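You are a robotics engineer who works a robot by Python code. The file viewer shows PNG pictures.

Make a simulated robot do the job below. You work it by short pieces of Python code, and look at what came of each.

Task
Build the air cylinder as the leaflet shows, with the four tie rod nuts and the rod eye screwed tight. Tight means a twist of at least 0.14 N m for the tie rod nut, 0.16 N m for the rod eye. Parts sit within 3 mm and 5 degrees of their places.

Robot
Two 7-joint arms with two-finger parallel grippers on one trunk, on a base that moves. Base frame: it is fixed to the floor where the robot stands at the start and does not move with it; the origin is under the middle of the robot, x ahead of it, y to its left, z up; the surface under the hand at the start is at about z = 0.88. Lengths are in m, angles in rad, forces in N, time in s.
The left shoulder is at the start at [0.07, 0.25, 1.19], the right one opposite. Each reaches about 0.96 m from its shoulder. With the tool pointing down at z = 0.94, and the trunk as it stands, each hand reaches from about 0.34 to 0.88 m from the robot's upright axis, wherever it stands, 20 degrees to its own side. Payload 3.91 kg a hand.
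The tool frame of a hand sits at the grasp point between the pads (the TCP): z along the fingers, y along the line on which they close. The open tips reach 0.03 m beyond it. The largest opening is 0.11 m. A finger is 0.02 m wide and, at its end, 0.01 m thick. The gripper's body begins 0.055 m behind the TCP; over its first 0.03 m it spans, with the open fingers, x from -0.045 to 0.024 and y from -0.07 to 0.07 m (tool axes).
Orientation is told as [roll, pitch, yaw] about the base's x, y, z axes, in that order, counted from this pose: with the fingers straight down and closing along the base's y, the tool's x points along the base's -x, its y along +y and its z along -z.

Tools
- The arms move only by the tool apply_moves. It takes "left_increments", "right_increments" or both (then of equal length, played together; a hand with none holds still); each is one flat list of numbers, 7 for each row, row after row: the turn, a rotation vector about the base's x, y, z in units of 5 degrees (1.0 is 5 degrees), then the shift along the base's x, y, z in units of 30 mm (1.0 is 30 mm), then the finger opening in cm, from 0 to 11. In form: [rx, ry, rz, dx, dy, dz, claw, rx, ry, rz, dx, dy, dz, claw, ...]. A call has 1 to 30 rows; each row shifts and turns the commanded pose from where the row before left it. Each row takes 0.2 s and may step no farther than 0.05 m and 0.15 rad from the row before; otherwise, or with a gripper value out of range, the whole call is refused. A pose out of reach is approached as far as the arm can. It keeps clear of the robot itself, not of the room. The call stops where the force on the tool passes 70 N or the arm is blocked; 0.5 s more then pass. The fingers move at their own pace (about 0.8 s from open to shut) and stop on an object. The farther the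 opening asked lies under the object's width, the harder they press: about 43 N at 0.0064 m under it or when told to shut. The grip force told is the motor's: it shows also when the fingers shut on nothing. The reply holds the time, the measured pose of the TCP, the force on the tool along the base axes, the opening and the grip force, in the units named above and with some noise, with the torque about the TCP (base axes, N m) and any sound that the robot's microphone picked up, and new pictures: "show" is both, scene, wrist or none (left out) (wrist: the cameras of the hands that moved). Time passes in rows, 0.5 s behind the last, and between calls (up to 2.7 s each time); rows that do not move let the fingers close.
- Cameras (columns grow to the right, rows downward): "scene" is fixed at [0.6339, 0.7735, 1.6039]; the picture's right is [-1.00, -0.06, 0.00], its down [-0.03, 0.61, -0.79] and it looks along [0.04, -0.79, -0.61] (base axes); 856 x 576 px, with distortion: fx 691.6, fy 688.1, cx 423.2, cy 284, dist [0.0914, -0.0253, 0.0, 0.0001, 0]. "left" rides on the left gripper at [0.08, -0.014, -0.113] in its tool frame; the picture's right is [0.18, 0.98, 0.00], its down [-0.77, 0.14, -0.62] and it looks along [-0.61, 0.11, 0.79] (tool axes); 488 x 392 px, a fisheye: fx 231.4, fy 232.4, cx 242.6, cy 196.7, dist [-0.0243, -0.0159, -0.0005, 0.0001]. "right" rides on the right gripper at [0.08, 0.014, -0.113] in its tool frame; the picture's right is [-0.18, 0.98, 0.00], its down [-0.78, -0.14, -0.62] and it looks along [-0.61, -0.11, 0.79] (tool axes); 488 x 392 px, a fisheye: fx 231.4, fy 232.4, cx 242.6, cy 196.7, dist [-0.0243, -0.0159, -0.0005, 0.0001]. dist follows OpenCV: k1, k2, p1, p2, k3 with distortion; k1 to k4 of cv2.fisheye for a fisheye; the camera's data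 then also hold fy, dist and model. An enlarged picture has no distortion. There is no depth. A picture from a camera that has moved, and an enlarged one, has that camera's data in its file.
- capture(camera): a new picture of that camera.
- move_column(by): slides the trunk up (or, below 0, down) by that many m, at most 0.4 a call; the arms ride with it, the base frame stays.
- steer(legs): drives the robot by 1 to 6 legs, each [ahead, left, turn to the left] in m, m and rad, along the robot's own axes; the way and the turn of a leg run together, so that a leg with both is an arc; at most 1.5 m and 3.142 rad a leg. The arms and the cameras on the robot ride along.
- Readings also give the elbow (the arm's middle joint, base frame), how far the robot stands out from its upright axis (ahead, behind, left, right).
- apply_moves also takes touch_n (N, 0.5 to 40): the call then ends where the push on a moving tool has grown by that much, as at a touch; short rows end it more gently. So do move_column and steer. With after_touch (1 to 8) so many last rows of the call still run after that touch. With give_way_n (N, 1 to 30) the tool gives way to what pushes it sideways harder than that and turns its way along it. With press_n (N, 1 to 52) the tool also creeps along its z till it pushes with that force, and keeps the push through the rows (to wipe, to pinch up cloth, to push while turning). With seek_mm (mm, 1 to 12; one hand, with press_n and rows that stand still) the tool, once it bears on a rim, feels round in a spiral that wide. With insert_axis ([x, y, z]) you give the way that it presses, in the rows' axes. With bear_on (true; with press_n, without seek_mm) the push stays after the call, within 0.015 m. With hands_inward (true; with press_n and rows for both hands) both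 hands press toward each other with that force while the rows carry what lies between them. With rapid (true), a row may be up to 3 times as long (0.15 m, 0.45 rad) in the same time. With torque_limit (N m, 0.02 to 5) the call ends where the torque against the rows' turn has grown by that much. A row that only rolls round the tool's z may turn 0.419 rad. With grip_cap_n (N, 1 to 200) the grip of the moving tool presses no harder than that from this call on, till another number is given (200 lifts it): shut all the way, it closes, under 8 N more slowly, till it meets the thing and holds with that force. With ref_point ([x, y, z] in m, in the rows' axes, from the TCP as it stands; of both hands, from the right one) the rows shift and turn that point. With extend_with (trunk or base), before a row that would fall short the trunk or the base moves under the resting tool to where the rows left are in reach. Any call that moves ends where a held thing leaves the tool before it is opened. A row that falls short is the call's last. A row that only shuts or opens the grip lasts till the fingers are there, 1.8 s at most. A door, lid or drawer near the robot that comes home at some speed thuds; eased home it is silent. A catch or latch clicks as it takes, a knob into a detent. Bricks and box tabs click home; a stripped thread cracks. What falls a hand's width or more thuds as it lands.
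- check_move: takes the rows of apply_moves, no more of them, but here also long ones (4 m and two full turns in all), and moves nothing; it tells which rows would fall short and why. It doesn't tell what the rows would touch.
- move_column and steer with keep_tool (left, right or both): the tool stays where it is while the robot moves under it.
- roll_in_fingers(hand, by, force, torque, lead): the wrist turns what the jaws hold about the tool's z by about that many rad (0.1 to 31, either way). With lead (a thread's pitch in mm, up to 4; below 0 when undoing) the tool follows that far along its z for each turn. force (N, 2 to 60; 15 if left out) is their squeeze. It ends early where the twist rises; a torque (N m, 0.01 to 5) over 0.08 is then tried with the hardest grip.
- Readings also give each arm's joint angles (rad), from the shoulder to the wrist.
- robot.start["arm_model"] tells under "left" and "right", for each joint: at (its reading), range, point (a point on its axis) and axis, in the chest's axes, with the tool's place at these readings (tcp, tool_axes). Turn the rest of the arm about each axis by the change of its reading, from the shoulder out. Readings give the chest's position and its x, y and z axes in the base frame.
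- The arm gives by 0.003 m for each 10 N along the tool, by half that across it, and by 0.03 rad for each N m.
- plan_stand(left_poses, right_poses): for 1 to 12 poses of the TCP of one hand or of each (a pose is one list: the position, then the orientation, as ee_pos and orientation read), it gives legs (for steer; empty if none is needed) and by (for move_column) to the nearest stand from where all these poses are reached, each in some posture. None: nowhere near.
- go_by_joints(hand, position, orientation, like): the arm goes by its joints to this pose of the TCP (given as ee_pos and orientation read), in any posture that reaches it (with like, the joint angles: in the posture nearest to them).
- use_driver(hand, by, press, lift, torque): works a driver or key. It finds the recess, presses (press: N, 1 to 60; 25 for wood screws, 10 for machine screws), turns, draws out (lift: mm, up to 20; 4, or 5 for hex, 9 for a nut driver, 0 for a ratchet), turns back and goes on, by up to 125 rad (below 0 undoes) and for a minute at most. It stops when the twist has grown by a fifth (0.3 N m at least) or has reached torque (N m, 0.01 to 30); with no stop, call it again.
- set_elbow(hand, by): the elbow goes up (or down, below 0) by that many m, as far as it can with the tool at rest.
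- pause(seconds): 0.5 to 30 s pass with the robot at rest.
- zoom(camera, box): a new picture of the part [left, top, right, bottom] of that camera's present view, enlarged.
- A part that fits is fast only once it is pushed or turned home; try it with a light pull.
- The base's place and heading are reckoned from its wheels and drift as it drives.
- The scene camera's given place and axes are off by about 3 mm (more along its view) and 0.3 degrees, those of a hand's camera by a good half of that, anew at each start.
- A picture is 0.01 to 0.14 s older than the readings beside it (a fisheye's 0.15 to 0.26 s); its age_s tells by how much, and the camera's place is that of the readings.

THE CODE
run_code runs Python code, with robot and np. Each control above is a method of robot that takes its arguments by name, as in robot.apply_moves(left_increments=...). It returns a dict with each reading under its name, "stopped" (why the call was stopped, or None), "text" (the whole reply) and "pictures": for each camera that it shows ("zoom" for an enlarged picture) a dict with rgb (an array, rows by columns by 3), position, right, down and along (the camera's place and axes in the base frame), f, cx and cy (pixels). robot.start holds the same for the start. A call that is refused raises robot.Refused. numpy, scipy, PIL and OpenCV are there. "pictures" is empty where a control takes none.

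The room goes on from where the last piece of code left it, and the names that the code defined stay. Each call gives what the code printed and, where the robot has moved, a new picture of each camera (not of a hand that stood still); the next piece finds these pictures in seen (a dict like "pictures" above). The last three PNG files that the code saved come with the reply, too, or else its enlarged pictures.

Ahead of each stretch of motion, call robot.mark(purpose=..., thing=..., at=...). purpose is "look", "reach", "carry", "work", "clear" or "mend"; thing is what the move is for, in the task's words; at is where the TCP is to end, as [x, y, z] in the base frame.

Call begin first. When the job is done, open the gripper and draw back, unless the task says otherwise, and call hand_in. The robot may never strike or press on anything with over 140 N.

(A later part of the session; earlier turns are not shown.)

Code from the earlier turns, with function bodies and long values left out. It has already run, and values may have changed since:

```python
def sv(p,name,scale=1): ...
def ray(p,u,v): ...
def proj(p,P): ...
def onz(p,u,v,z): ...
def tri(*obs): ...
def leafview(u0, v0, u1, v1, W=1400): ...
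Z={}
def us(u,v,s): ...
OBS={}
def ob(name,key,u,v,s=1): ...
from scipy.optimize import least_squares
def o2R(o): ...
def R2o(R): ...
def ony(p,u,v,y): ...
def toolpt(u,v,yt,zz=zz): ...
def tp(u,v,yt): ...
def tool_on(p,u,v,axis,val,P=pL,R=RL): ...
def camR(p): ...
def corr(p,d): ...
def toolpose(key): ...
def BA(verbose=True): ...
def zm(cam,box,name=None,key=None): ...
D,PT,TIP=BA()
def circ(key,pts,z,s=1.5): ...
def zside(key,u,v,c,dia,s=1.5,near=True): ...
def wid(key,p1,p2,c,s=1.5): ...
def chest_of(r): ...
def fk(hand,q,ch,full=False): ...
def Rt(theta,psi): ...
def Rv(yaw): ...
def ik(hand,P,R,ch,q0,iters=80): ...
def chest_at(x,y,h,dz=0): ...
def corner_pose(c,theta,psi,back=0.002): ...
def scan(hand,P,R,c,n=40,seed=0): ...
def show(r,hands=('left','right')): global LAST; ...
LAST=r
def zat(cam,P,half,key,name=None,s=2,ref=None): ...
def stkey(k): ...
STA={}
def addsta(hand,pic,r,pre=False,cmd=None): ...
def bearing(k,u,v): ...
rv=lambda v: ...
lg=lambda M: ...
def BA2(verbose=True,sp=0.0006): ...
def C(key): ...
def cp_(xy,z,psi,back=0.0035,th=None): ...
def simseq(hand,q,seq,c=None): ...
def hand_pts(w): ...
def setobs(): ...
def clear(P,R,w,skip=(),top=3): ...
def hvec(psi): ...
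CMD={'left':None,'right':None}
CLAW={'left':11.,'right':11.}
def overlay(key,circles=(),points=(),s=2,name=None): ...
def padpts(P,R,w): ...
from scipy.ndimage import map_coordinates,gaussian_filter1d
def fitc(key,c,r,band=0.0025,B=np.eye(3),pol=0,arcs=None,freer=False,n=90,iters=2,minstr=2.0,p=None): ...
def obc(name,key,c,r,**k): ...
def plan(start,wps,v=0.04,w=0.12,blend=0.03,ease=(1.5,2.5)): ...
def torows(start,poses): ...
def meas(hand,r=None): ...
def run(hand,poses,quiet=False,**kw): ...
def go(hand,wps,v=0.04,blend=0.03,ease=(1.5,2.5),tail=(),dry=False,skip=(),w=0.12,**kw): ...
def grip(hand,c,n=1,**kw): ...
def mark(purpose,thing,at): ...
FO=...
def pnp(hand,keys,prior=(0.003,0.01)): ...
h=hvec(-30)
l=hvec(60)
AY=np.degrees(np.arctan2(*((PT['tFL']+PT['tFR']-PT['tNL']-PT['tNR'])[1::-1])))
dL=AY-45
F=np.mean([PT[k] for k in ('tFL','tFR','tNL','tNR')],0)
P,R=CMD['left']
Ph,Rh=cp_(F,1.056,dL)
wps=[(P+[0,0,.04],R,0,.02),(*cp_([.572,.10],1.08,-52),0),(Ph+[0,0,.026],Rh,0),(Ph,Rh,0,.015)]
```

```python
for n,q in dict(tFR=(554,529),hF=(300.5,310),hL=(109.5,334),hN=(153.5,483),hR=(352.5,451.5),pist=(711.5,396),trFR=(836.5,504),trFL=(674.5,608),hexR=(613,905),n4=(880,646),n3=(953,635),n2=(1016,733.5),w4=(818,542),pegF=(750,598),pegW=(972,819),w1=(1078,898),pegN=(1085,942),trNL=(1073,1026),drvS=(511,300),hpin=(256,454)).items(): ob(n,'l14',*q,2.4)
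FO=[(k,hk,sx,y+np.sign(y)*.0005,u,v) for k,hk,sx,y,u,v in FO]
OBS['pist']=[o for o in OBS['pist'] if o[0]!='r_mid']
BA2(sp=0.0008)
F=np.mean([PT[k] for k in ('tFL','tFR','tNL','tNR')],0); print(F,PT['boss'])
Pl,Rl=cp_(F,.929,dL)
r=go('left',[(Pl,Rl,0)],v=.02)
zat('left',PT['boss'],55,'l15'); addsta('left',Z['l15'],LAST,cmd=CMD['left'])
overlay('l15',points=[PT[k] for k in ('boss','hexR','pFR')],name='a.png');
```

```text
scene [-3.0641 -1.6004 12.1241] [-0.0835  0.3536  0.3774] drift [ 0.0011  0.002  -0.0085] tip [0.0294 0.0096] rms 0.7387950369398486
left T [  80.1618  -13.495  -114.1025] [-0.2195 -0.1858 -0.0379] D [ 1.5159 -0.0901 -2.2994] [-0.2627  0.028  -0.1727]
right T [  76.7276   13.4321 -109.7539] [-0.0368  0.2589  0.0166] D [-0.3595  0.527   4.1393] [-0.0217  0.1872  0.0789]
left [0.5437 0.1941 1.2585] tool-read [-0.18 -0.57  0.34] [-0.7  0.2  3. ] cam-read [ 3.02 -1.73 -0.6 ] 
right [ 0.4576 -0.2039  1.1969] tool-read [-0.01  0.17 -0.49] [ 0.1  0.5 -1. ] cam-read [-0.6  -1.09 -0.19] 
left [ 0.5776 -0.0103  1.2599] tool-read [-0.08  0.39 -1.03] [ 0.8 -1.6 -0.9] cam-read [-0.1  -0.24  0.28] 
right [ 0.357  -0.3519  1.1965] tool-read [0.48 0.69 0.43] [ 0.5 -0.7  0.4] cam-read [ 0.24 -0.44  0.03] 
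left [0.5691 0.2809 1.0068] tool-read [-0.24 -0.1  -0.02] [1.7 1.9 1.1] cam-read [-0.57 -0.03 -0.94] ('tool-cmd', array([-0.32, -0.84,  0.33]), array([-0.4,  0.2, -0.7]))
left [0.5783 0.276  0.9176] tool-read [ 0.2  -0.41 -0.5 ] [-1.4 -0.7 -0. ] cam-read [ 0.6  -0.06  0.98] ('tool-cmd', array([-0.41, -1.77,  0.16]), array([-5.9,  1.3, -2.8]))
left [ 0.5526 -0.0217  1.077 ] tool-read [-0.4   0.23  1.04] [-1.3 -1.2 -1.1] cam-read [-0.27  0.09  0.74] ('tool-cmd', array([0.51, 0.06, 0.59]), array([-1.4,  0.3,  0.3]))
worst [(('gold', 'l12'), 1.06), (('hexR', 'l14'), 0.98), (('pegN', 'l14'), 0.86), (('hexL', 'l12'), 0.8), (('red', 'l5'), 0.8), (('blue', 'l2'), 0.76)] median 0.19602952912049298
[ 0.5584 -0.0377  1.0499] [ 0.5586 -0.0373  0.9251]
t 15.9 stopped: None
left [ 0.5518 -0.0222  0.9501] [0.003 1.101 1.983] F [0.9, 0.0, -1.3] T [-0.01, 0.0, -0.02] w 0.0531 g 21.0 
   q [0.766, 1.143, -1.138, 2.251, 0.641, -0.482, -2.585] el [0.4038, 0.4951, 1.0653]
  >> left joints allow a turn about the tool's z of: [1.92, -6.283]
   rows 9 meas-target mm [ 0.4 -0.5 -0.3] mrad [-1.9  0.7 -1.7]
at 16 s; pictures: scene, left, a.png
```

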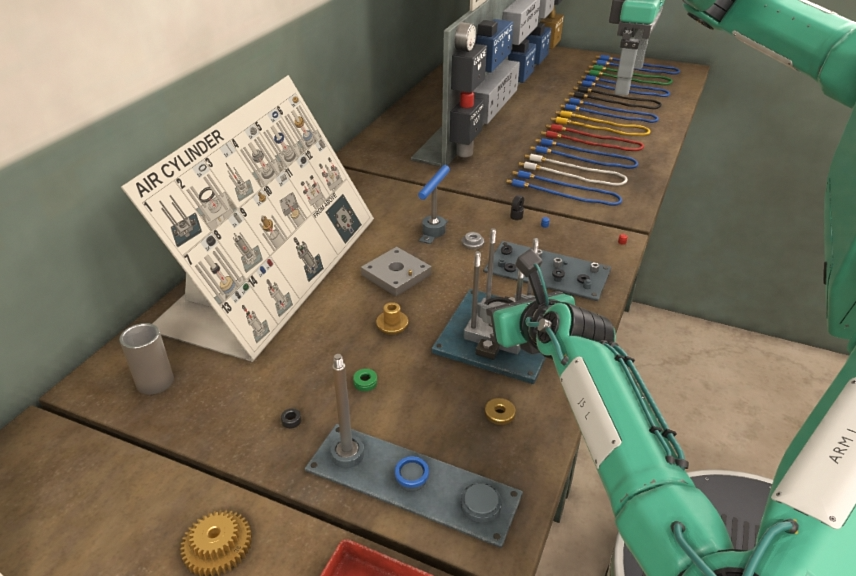

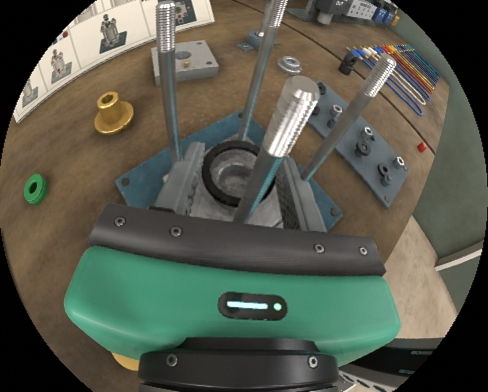

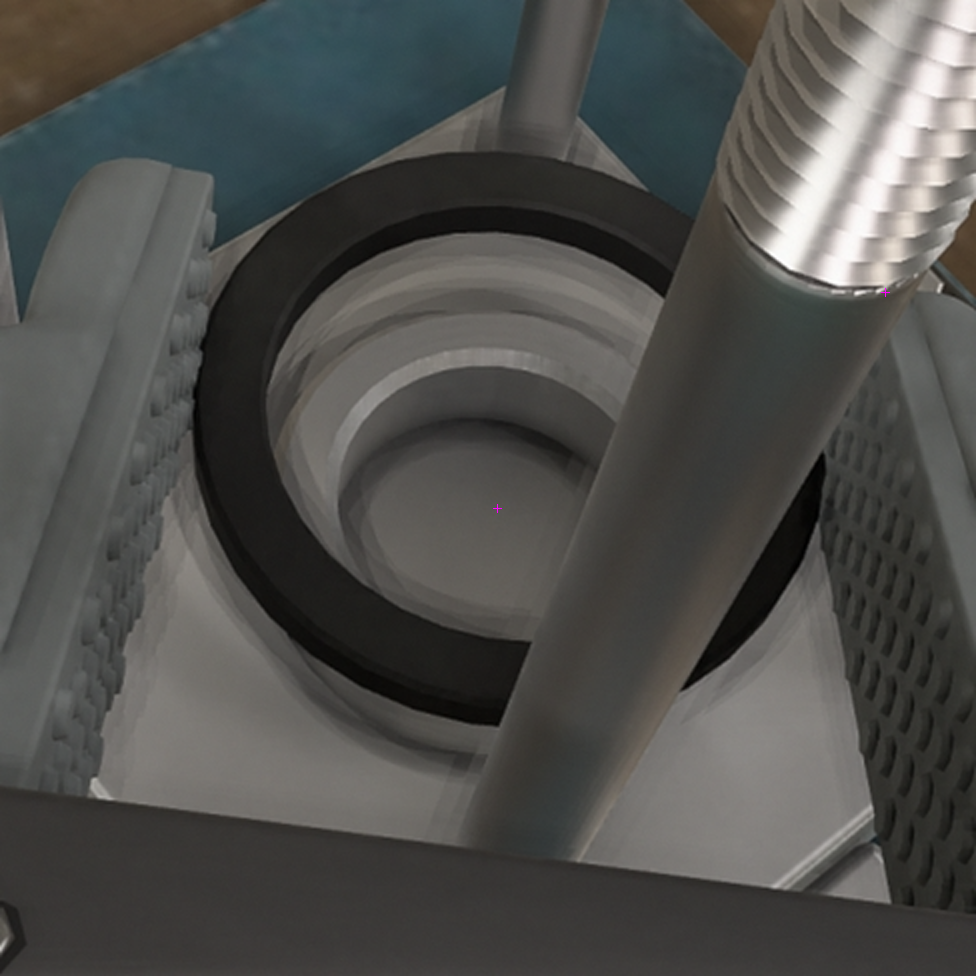

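```python
zb=.931
c1,r1,e,n=fitc('l15',[F[0],F[1],zb],.0209,pol=-1,arcs=[(-115,10)]); print('seal inner far',(c1-F)[:2]*1e3,r1*2e3,e,n)
c2,r2,e,n=fitc('l15',[F[0],F[1],zb+.005],.0264,pol=1,arcs=[(-115,-10)]); print('seal outer far',(c2-F)[:2]*1e3,r2*2e3,e,n)
c3,r3,e,n=fitc('l15',[F[0],F[1],zb+.005],.0212,pol=-1,arcs=[(20,110)]); print('seal inner near',(c3-F)[:2]*1e3,r3*2e3,e,n)
c4,r4,e,n=fitc('l15',[F[0],F[1],.925],.0155,pol=-1,arcs=[(-110,30)],band=.0015); print('boss chamfer',(c4-F)[:2]*1e3,r4*2e3,e,n)
overlay('l15',circles=[([F[0],F[1],zb],.0209),([F[0],F[1],zb+.005],.0264),([F[0],F[1],.925],.0155),([F[0],F[1],.913],.0143)],name='a.png')
zat('scene',[F[0],F[1],.93],48,'s14'); overlay('s14',circles=[([F[0],F[1],zb+.005],.0264),([F[0],F[1],.913],.02025)],name='b.png',s=1.5);
```

```text
seal inner far [ 0.625  -0.4891] 41.14590720318817 0.05000000000000008 27
seal outer far [ 1.9584 -2.8239] 41.21335769321338 0.03573274999464941 21
seal inner near [ 1.6775 -2.594 ] 41.63447261150444 0.02325911083601233 22
boss chamfer [ 0.3149 -0.6526] 31.400438172748917 8.828985847621075e-16 27
at 16 s; pictures: a.png, b.png
```

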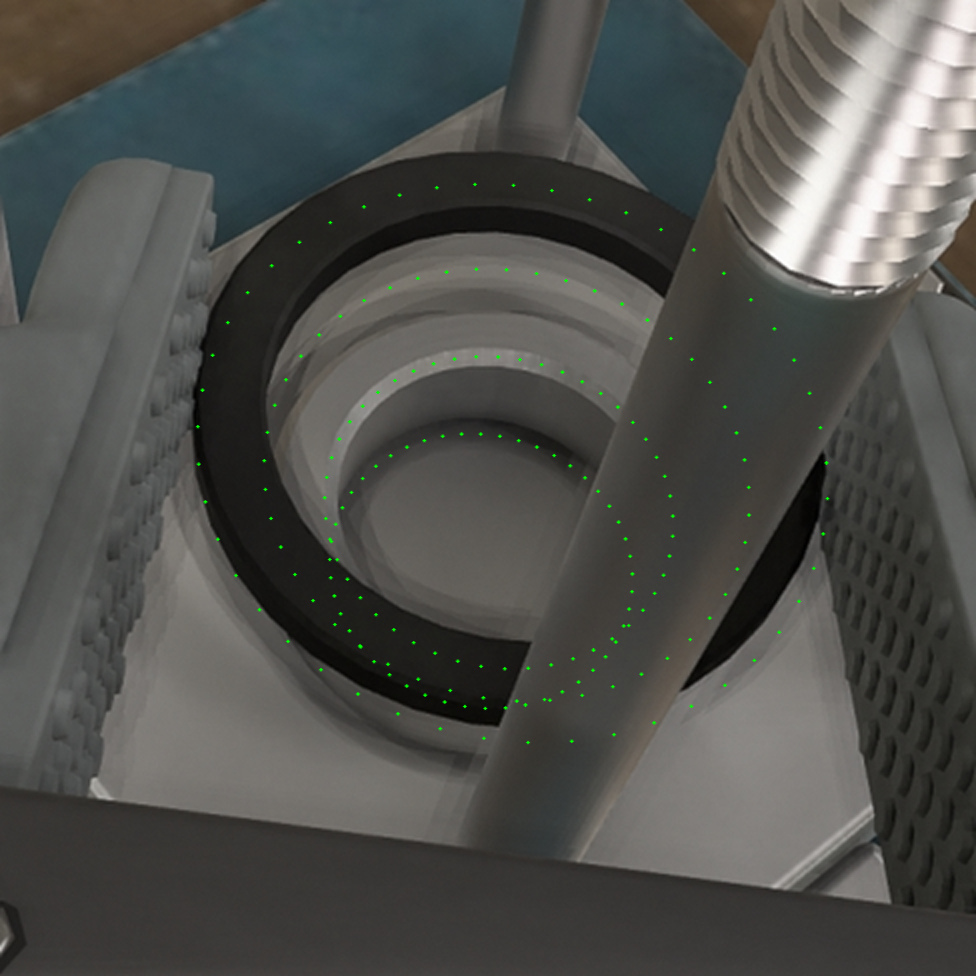

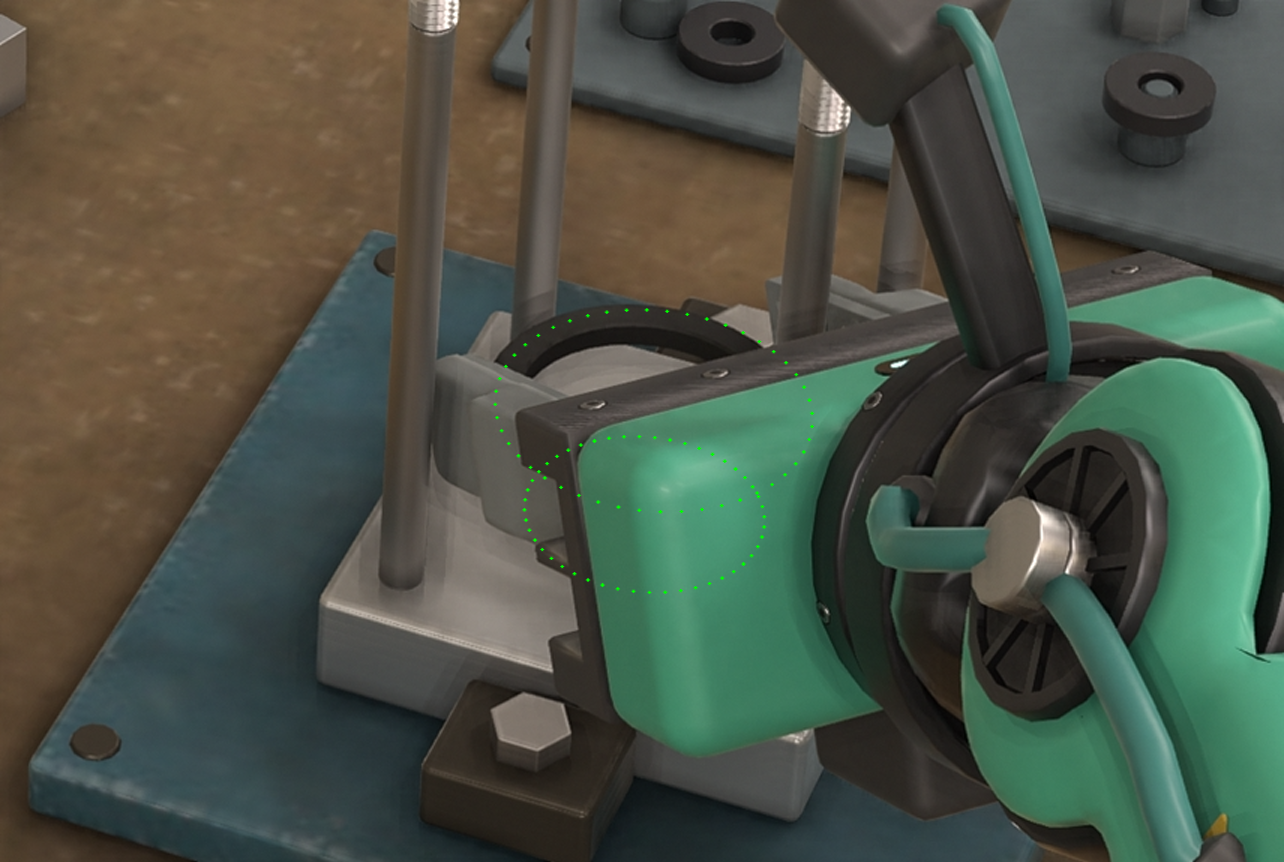

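```python
def edgepts(p,c,r,B,arcs,pol,band=0.0015,n=120,minstr=2.0):
    im=p['rgb'].astype(float); a=np.concatenate([np.radians(np.linspace(a0,a1,max(4,int(abs(a1-a0)/360*n)))) for a0,a1 in arcs])
    U=np.outer(np.cos(a),B[:,0])+np.outer(np.sin(a),B[:,1]); t=np.arange(-band,band+1e-9,0.00004)
    q=proj(p,(c+(r+t)[None,:,None]*U[:,None,:]).reshape(-1,3))
    V=np.stack([map_coordinates(im[...,k],[q[:,1],q[:,0]],order=1,mode='nearest') for k in range(3)],-1).reshape(len(a),len(t),3)
    G=gaussian_filter1d(V,3,axis=1,order=1)*5
    g=np.linalg.norm(G,axis=2) if np.isscalar(pol) and pol==0 else (G.mean(2)*pol if np.isscalar(pol) else G@np.array(pol,float))
    j=g.argmax(1); ok=(g.max(1)>minstr)&(j>0)&(j<len(t)-1); return q.reshape(len(a),len(t),2)[np.arange(len(a)),j][ok]
def fit3(specs,c0,tilt=True,zsig=0.003,tsig=0.05,bands=(0.003,0.0012,0.0006),B0=np.eye(3),free_r=False):
    "specs: (picture, dz along axis, radius, arcs, polarity); returns centre, axes"
    x=np.zeros(6)
    for band in bands:
        B=rv([x[3],x[4],0])@B0; c=c0+x[:3]; data=[]
        for p,dz,r_,arcs,pol in specs:
            q=edgepts(p,c+dz*B[:,2],r_+x[5],B,arcs,pol,band); data.append((np.array(p['position']),np.array([ray(p,u,v)[1] for u,v in q]).reshape(-1,3),dz,r_))
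        def res(x):
            B=rv([x[3],x[4],0])@B0; n=B[:,2]; out=[]
            for o,d,dz,r_ in data:
                cc=c0+x[:3]+dz*n; X=o+d*(((cc-o)@n)/(d@n))[:,None]; out+=list((np.linalg.norm(X-cc,axis=1)-r_-x[5])/1e-4)
            return np.r_[out,x[2]/zsig,x[3:5]/(tsig if tilt else 1e-5),x[5]/(1e-3 if free_r else 1e-6)]
        s=least_squares(res,x,loss='soft_l1',x_scale=[1e-3]*3+[1e-2]*2+[1e-4]); x=s.x
    B=rv([x[3],x[4],0])@B0
    print('fit3 centre',c0+x[:3],'shift',np.round(x[:3]*1e3,2),'axis lean deg',np.round(np.degrees(B[:2,2]),2),'dr',round(x[5]*1e3,2),'med res',round(np.median(np.abs(s.fun[:-4]))*.1,3),'n',[len(d[1]) for d in data])
    return c0+x[:3],B
def sealspec(p,psi,left_only=False):
    return [(p,0,.0262,[(psi-60,psi+60)],1),(p,-.005,.0209,[(psi-45,psi+60)],-1),(p,0,.0212,[(psi+110,psi+180 if left_only else psi+250)],-1),(p,-.0045,.0266,[(psi+115,psi+175 if left_only else psi+245)],1)]
p=C('l14'); s0=np.array([F[0],F[1],1.063])+.002*hvec(dL)
c,B=fit3(sealspec(p,dL),s0); P,R=STA[stkey('l14')]['tool']; print('in tool',R.T@(c-P)*1e3, 'cam',camR(p).T@(c-p['position'])*1e3); cc=camR(p).T@(c-p['position']); nn=camR(p).T@B[:,2]
overlay('l14',circles=[(c,.0262,B),(c-.005*B[:,2],.0209,B)],name='a.png',s=2.4)
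p=C('l15'); c15=p['position']+camR(p)@cc; print('now',(c15-F)*1e3,c15[2])
c,B=fit3(sealspec(p,dL,True),c15)
cb,_=fit3([(p,0,.0157,[(-110,30)],-1)],np.array([F[0],F[1],.925]),tilt=False,zsig=1e-5,free_r=True,bands=(.001,.0006))
print('rel fwd,left',(c15-cb)@hvec(dL)*1e3,(c15-cb)@hvec(dL+90)*1e3,(c-cb)@hvec(dL)*1e3,(c-cb)@hvec(dL+90)*1e3)
```

```text
fit3 centre [ 0.5603 -0.0394  1.0636] shift [1.13 0.1  0.61] axis lean deg [-0.65 -0.18] dr -0.0 med res 0.117 n [40, 35, 46, 43]
in tool [-3.9361 -0.2824 24.1137] cam [ -1.9321 -18.7273 161.2338]
now [   1.7602   -2.3408 -112.6406] 0.9372332628233413
fit3 centre [ 0.5596 -0.0393  0.9387] shift [-0.61  0.77  1.51] axis lean deg [-0.65 -0.85] dr 0.0 med res 0.098 n [34, 32, 23, 20]
fit3 centre [ 0.5587 -0.0383  0.925 ] shift [ 0.3  -0.63  0.  ] axis lean deg [-0. -0.] dr 0.03 med res 0.034 n [34]
rel fwd,left 2.1484557370400057 0.65926161559435 1.197672121080877 0.41372571990977114
at 16 s; pictures: a.png
```

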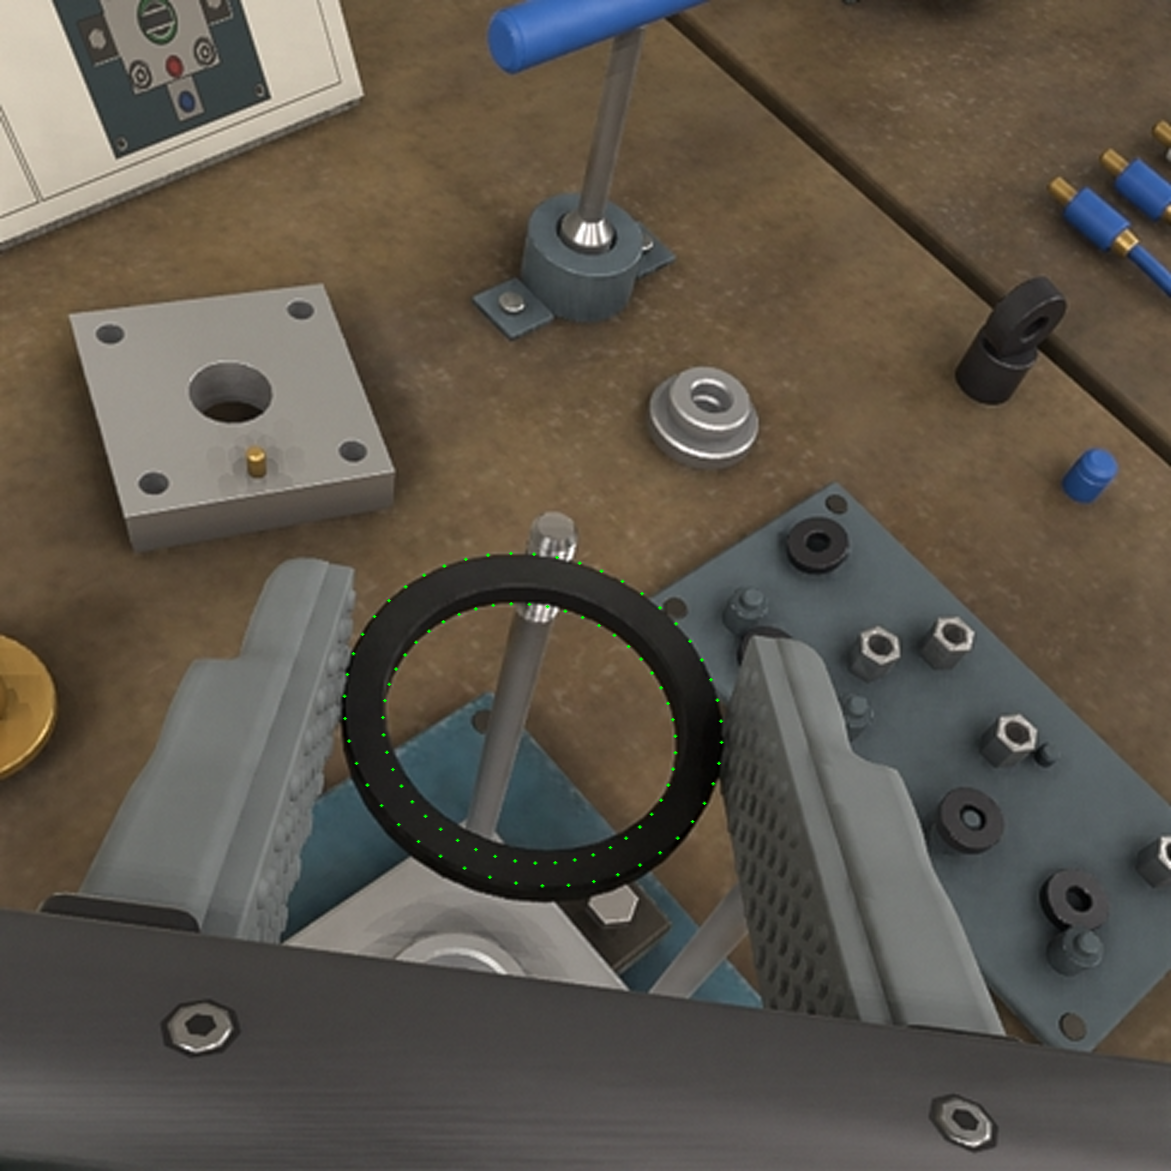

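```python
P,R=CMD['left']; P=P-.0017*hvec(dL)-.0005*hvec(dL+90)
r=go('left',[(P+[0,0,-.003],R,0),(P+[0,0,-.0175],R,0)],v=.004,blend=.001,ease=(.5,.5),touch_n=4)
zat('left',PT['boss'],55,'l16','a.png');
```

```text
t 17.3 stopped: stopped in row 4 (left hand): the force on the tool changed by as much as was asked; the commanded pose now lies on the row's line, as far along as the tool got
left [ 0.5513 -0.0198  0.9437] [0.003 1.1   1.984] F [-0.1, -0.3, 0.0] T [-0.03, 0.01, 0.04] w 0.0531 g 21.4 
   q [0.747, 1.143, -1.14, 2.246, 0.616, -0.471, -2.578] el [0.4002, 0.4961, 1.0614]
  >> left joints allow a turn about the tool's z of: [1.92, -6.283] | stopped in row 4 (left hand): the force on the tool changed by as much as was asked; the commanded pose now lies on the row's line, as far along as the tool got
   rows 5 meas-target mm [ 1.   0.6 10.8] mrad [-1.   1.1 -0.7]
at 17 s; pictures: scene, left, a.png
```

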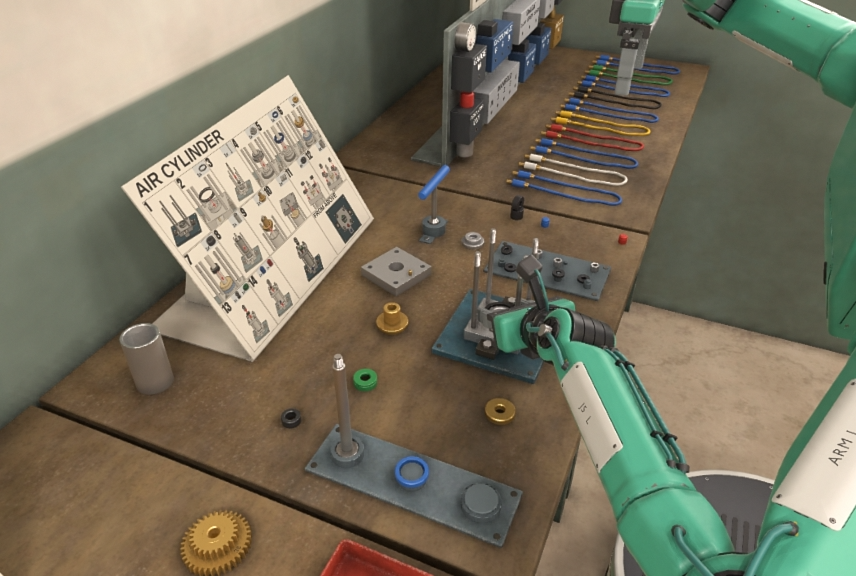

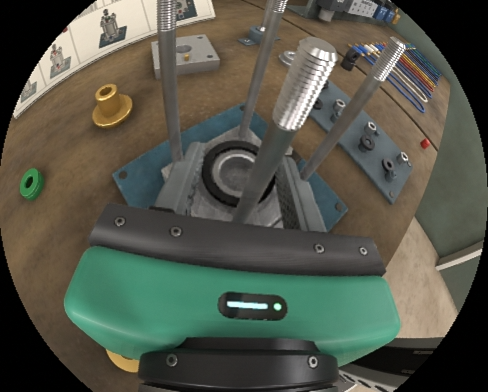

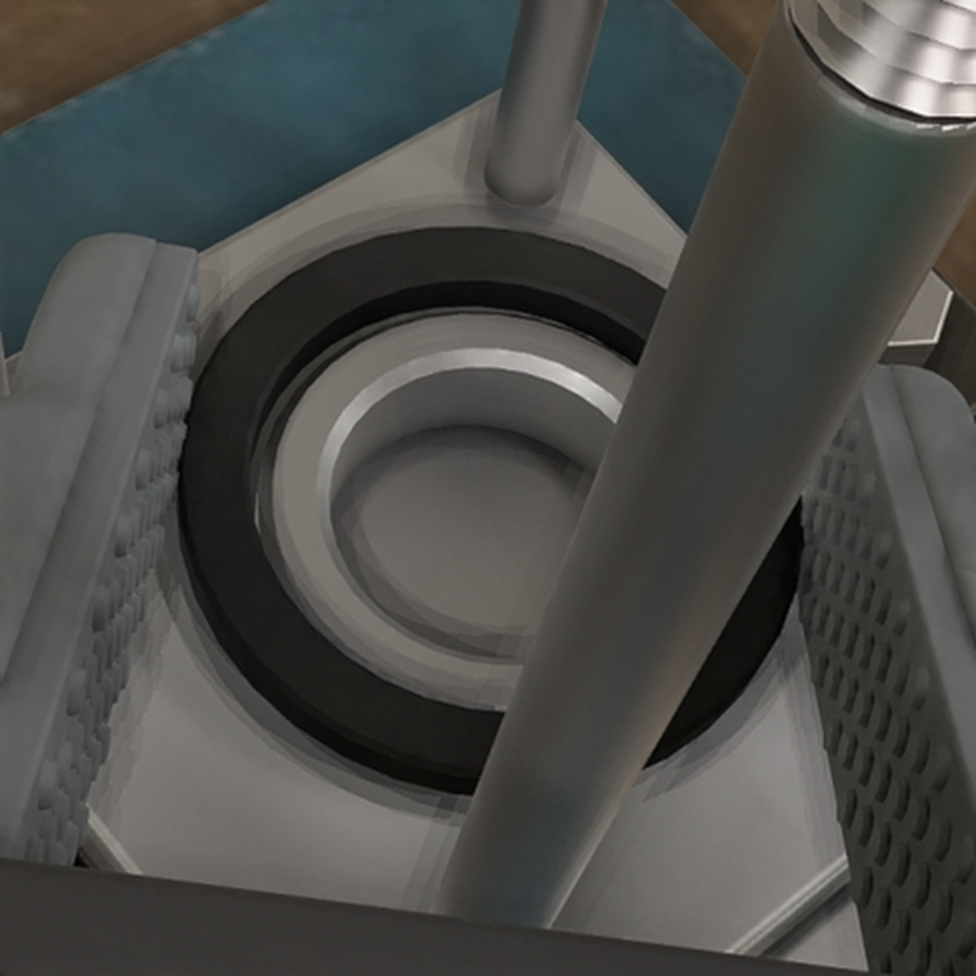

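```python
p=C('l16'); c16=p['position']+camR(p)@cc
c,B=fit3(sealspec(p,dL,True),c16,bands=(.0008,.0005))
cb,_=fit3([(p,0,.0157,[(-110,90)],-1)],np.array([F[0],F[1],.925]),tilt=False,zsig=1e-5,free_r=True,bands=(.001,.0006))
print(c16,'rel fwd,left',(c16-cb)@hvec(dL)*1e3,(c16-cb)@hvec(dL+90)*1e3,(c-cb)@hvec(dL)*1e3,(c-cb)@hvec(dL+90)*1e3)
overlay('l16',circles=[(c,.0262,B),(c-.005*B[:,2],.0209,B),(cb,.0157),(cb-[0,0,.001],.02025)],name='a.png');
```

```text
fit3 centre [ 0.5588 -0.0374  0.9295] shift [-0.58  0.76  1.36] axis lean deg [-1.24 -1.38] dr -0.0 med res 0.06 n [30, 31, 23, 20]
fit3 centre [ 0.559  -0.0382  0.925 ] shift [ 0.59 -0.53  0.  ] axis lean deg [0. 0.] dr -0.23 med res 0.021 n [46]
[ 0.5594 -0.0381  0.9281] rel fwd,left 0.08342048342167845 0.44828191210777646 -0.8506821790880666 0.21886731918158264
at 17 s; pictures: a.png
```

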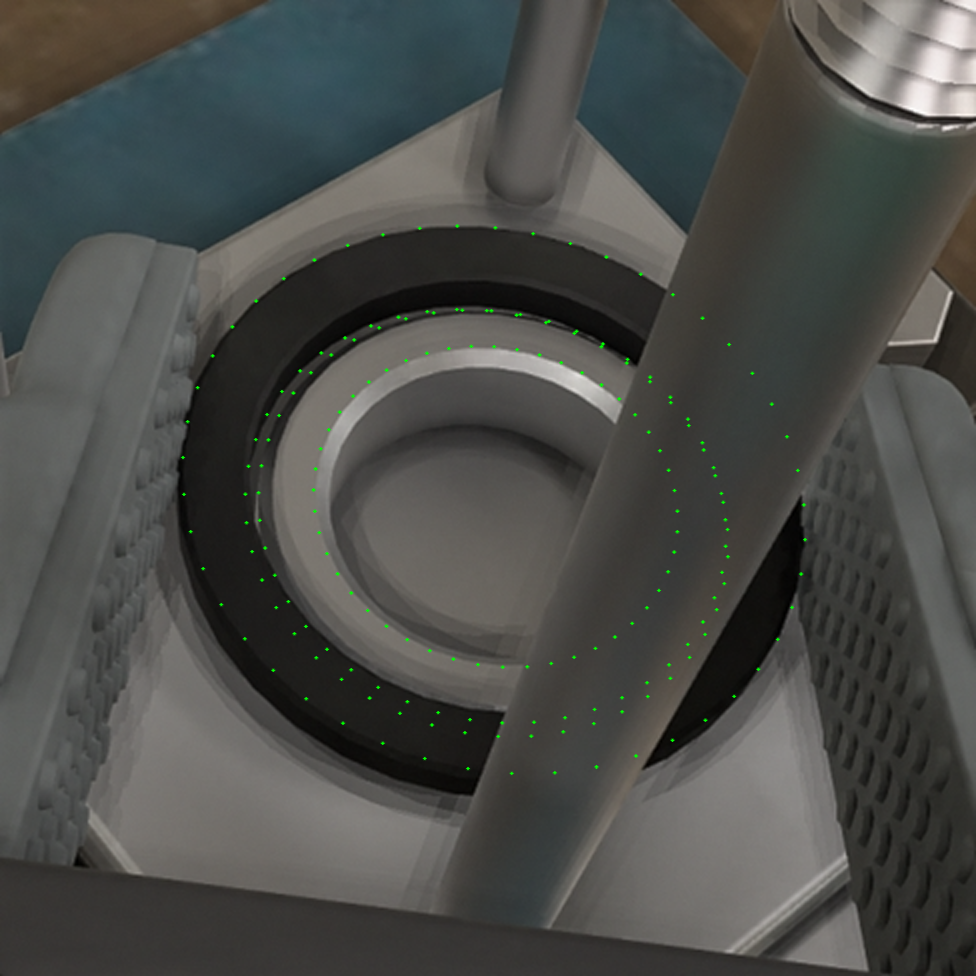

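```python
def run(hand,poses,**kw):
    assert len(poses)<=30,len(poses)
    st0=CMD[hand]
    r=robot.apply_moves(**{hand+'_increments':torows(st0,poses)},**kw)
    CLAW[hand]=poses[-1][2]; P,R=meas(hand,r)
    if any(k in kw for k in ('press_n','give_way_n')): CMD[hand]=(P,poses[-1][1] if 'press_n' in kw and r['stopped'] is None else R)
    elif r['stopped'] is None: CMD[hand]=poses[-1][:2]
    else:
        best=None; prev=st0
        for q in poses:
            d=q[0]-prev[0]; t=np.clip((P-prev[0])@d/max(d@d,1e-12),0,1); X=prev[0]+t*d; e=np.linalg.norm(X-P)
            if best is None or e<best[0]: best=(e,X,rv(t*lg(q[1]@prev[1].T))@prev[1])
            prev=q
        CMD[hand]=best[1:] if np.linalg.norm(lg(best[2]@R.T))<0.02 else (best[1],R)
    show(r,[hand]); print('   rows',len(poses),'meas-target mm',np.round((P-poses[-1][0])*1e3,1),'mrad',np.round(lg(R@poses[-1][1].T)*1e3,1))
    return r
def show(r,hands=('left','right')):
    global LAST
    LAST=r
    print('t',r.get('time_s'),'stopped:',r.get('stopped'))
    for h in hands:
        if h+'_ee_pos' in r: print(h,np.array(r[h+'_ee_pos']),np.array(r[h+'_orientation']),'F',r[h+'_ft_force'],'T',r[h+'_torque'],'w',r[h+'_grip_width'],'g',r[h+'_finger_force'],'\n   q',r[h+'_joint angles'],'el',r[h+'_elbow'])
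    known=('time_s','left_','right_','trunk travel','robot x','stands out','chest ')
    ex=[l for l in r['text'].split('\n') if l.strip() and not l.startswith(known) and l.strip()!=str(r.get('stopped')).strip()]
    if ex: print('  >>',' | '.join(ex))
CMD['left']=(np.array([P[0],P[1],0.9437]),R)
P,R=CMD['left']; P=P+.0004*hvec(dL)-.0004*hvec(dL+90)
r=go('left',[(P+[0,0,-.001],R,0),(P+[0,0,-.0105],R,0)],v=.003,blend=.001,ease=(.5,.5),touch_n=8)
zat('left',PT['boss'],55,'l17','a.png');
```

```text
t 18.6 stopped: None
left [ 0.5497 -0.0217  0.9339] [0.002 1.109 1.981] F [1.1, 0.0, 5.8] T [-0.1, -0.07, -0.03] w 0.0531 g 21.1 
   q [0.721, 1.134, -1.136, 2.234, 0.581, -0.452, -2.569] el [0.397, 0.494, 1.0569]
  >> left joints allow a turn about the tool's z of: [1.92, -6.109]
   rows 5 meas-target mm [-0.4 -0.8  0.7] mrad [-9.  -2.9 -2.8]
at 19 s; pictures: scene, left, a.png
```

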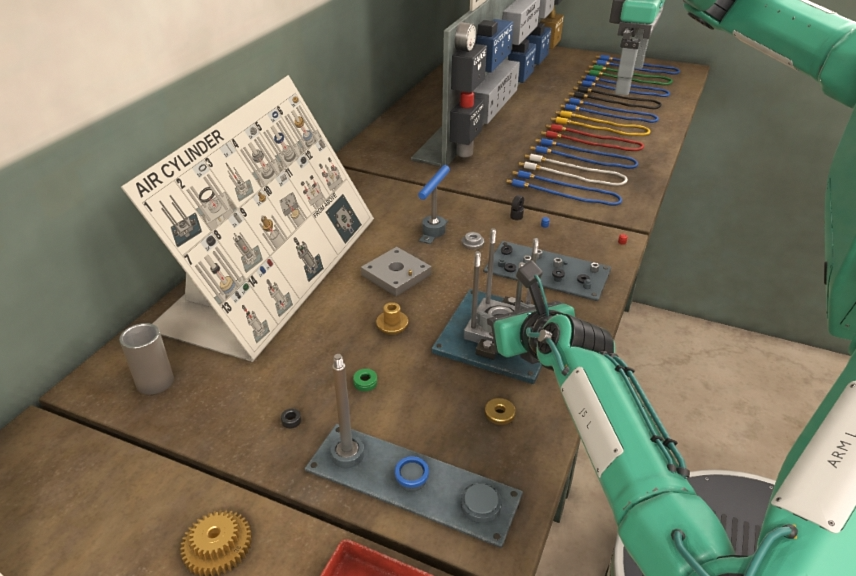

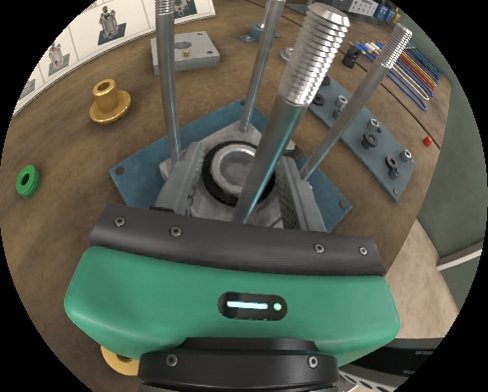

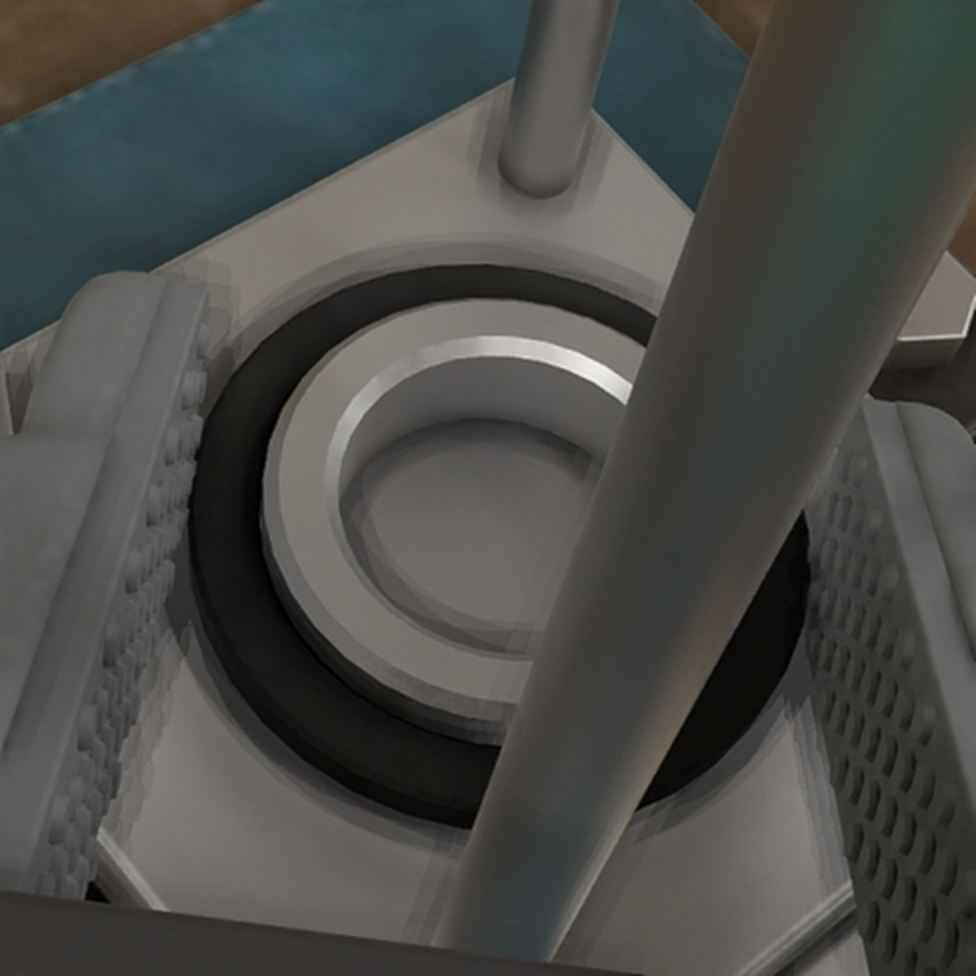

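```python
P,R=CMD['left']
mark('clear','black barrel seal',P+[0,0,.155])
ps=[(P+[0,0,.001],R,5.75)]+[(P+[0,0,.001],R,5.75)]
ps+=plan((ps[-1][0],R,5.75),[(P+[0,0,.02],R,5.75,.02),(P+[0,0,.155],R,3.6)],v=.04,ease=(1.5,1.5))
r=run('left',ps)
Pg,Rg=cp_(PT['rodcup'],1.016,-40,back=.010)
mark('reach','piston rod',Pg)
wps=[(Pg-.075*hvec(-40)+[0,0,.035],Rg,3.6),(Pg-.025*hvec(-40),Rg,3.6),(Pg,Rg,3.6,.015)]
ps=go('left',wps,dry=True)
r=go('left',wps)
zat('left',[*PT['rodcup'][:2],1.035],60,'l18'); addsta('left',Z['l18'],LAST,cmd=CMD['left']); overlay('l18',points=[PT['rodtop']],name='a.png')
zat('scene',[*PT['rodcup'][:2],1.03],48,'s15'); overlay('s15',points=[PT['rodtop']]+padpts(*CMD['left'],.037),name='b.png',s=1.5)
zat('scene',[F[0],F[1],.92],48,'s16'); overlay('s16',circles=[([F[0],F[1],.9178],.0262)],name='c.png',s=1.5);
```

```text
t 20.6 stopped: None
left [ 0.5489 -0.0211  1.0875] [0.006 1.093 1.99 ] F [0.5, 0.7, 0.6] T [-0.01, 0.03, 0.0] w 0.0355 g 0.0 
   q [1.098, 1.187, -1.087, 2.353, 1.028, -0.696, -2.637] el [0.4227, 0.4966, 1.1244]
  >> left joints allow a turn about the tool's z of: [0.349, -6.283]
   rows 8 meas-target mm [-1.2 -0.2 -0.7] mrad [4.9 5.2 2.7]
rows 13 closest [((10.6, 'tips', 'rod'), 10), ((10.6, 'tips', 'rod'), 11), ((10.6, 'tips', 'rod'), 12), ((13.5, 'tips', 'rod'), 9)]
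every row is in reach
t 24.1 stopped: None
left [0.7527 0.2093 1.0368] [0.001 1.101 2.445] F [0.1, 0.5, 0.6] T [-0.05, 0.0, -0.01] w 0.0355 g 0.0 
   q [0.574, 1.436, -0.66, 1.897, 1.288, -0.431, -2.976] el [0.3378, 0.5609, 1.1449]
  >> left joints allow a turn about the tool's z of: [0.0, -6.283]
   rows 13 meas-target mm [ 1.2 -1.4 -0.6] mrad [-1.3 -0.8  0.6]
at 24 s; pictures: scene, left, a.png, b.png, c.png
```

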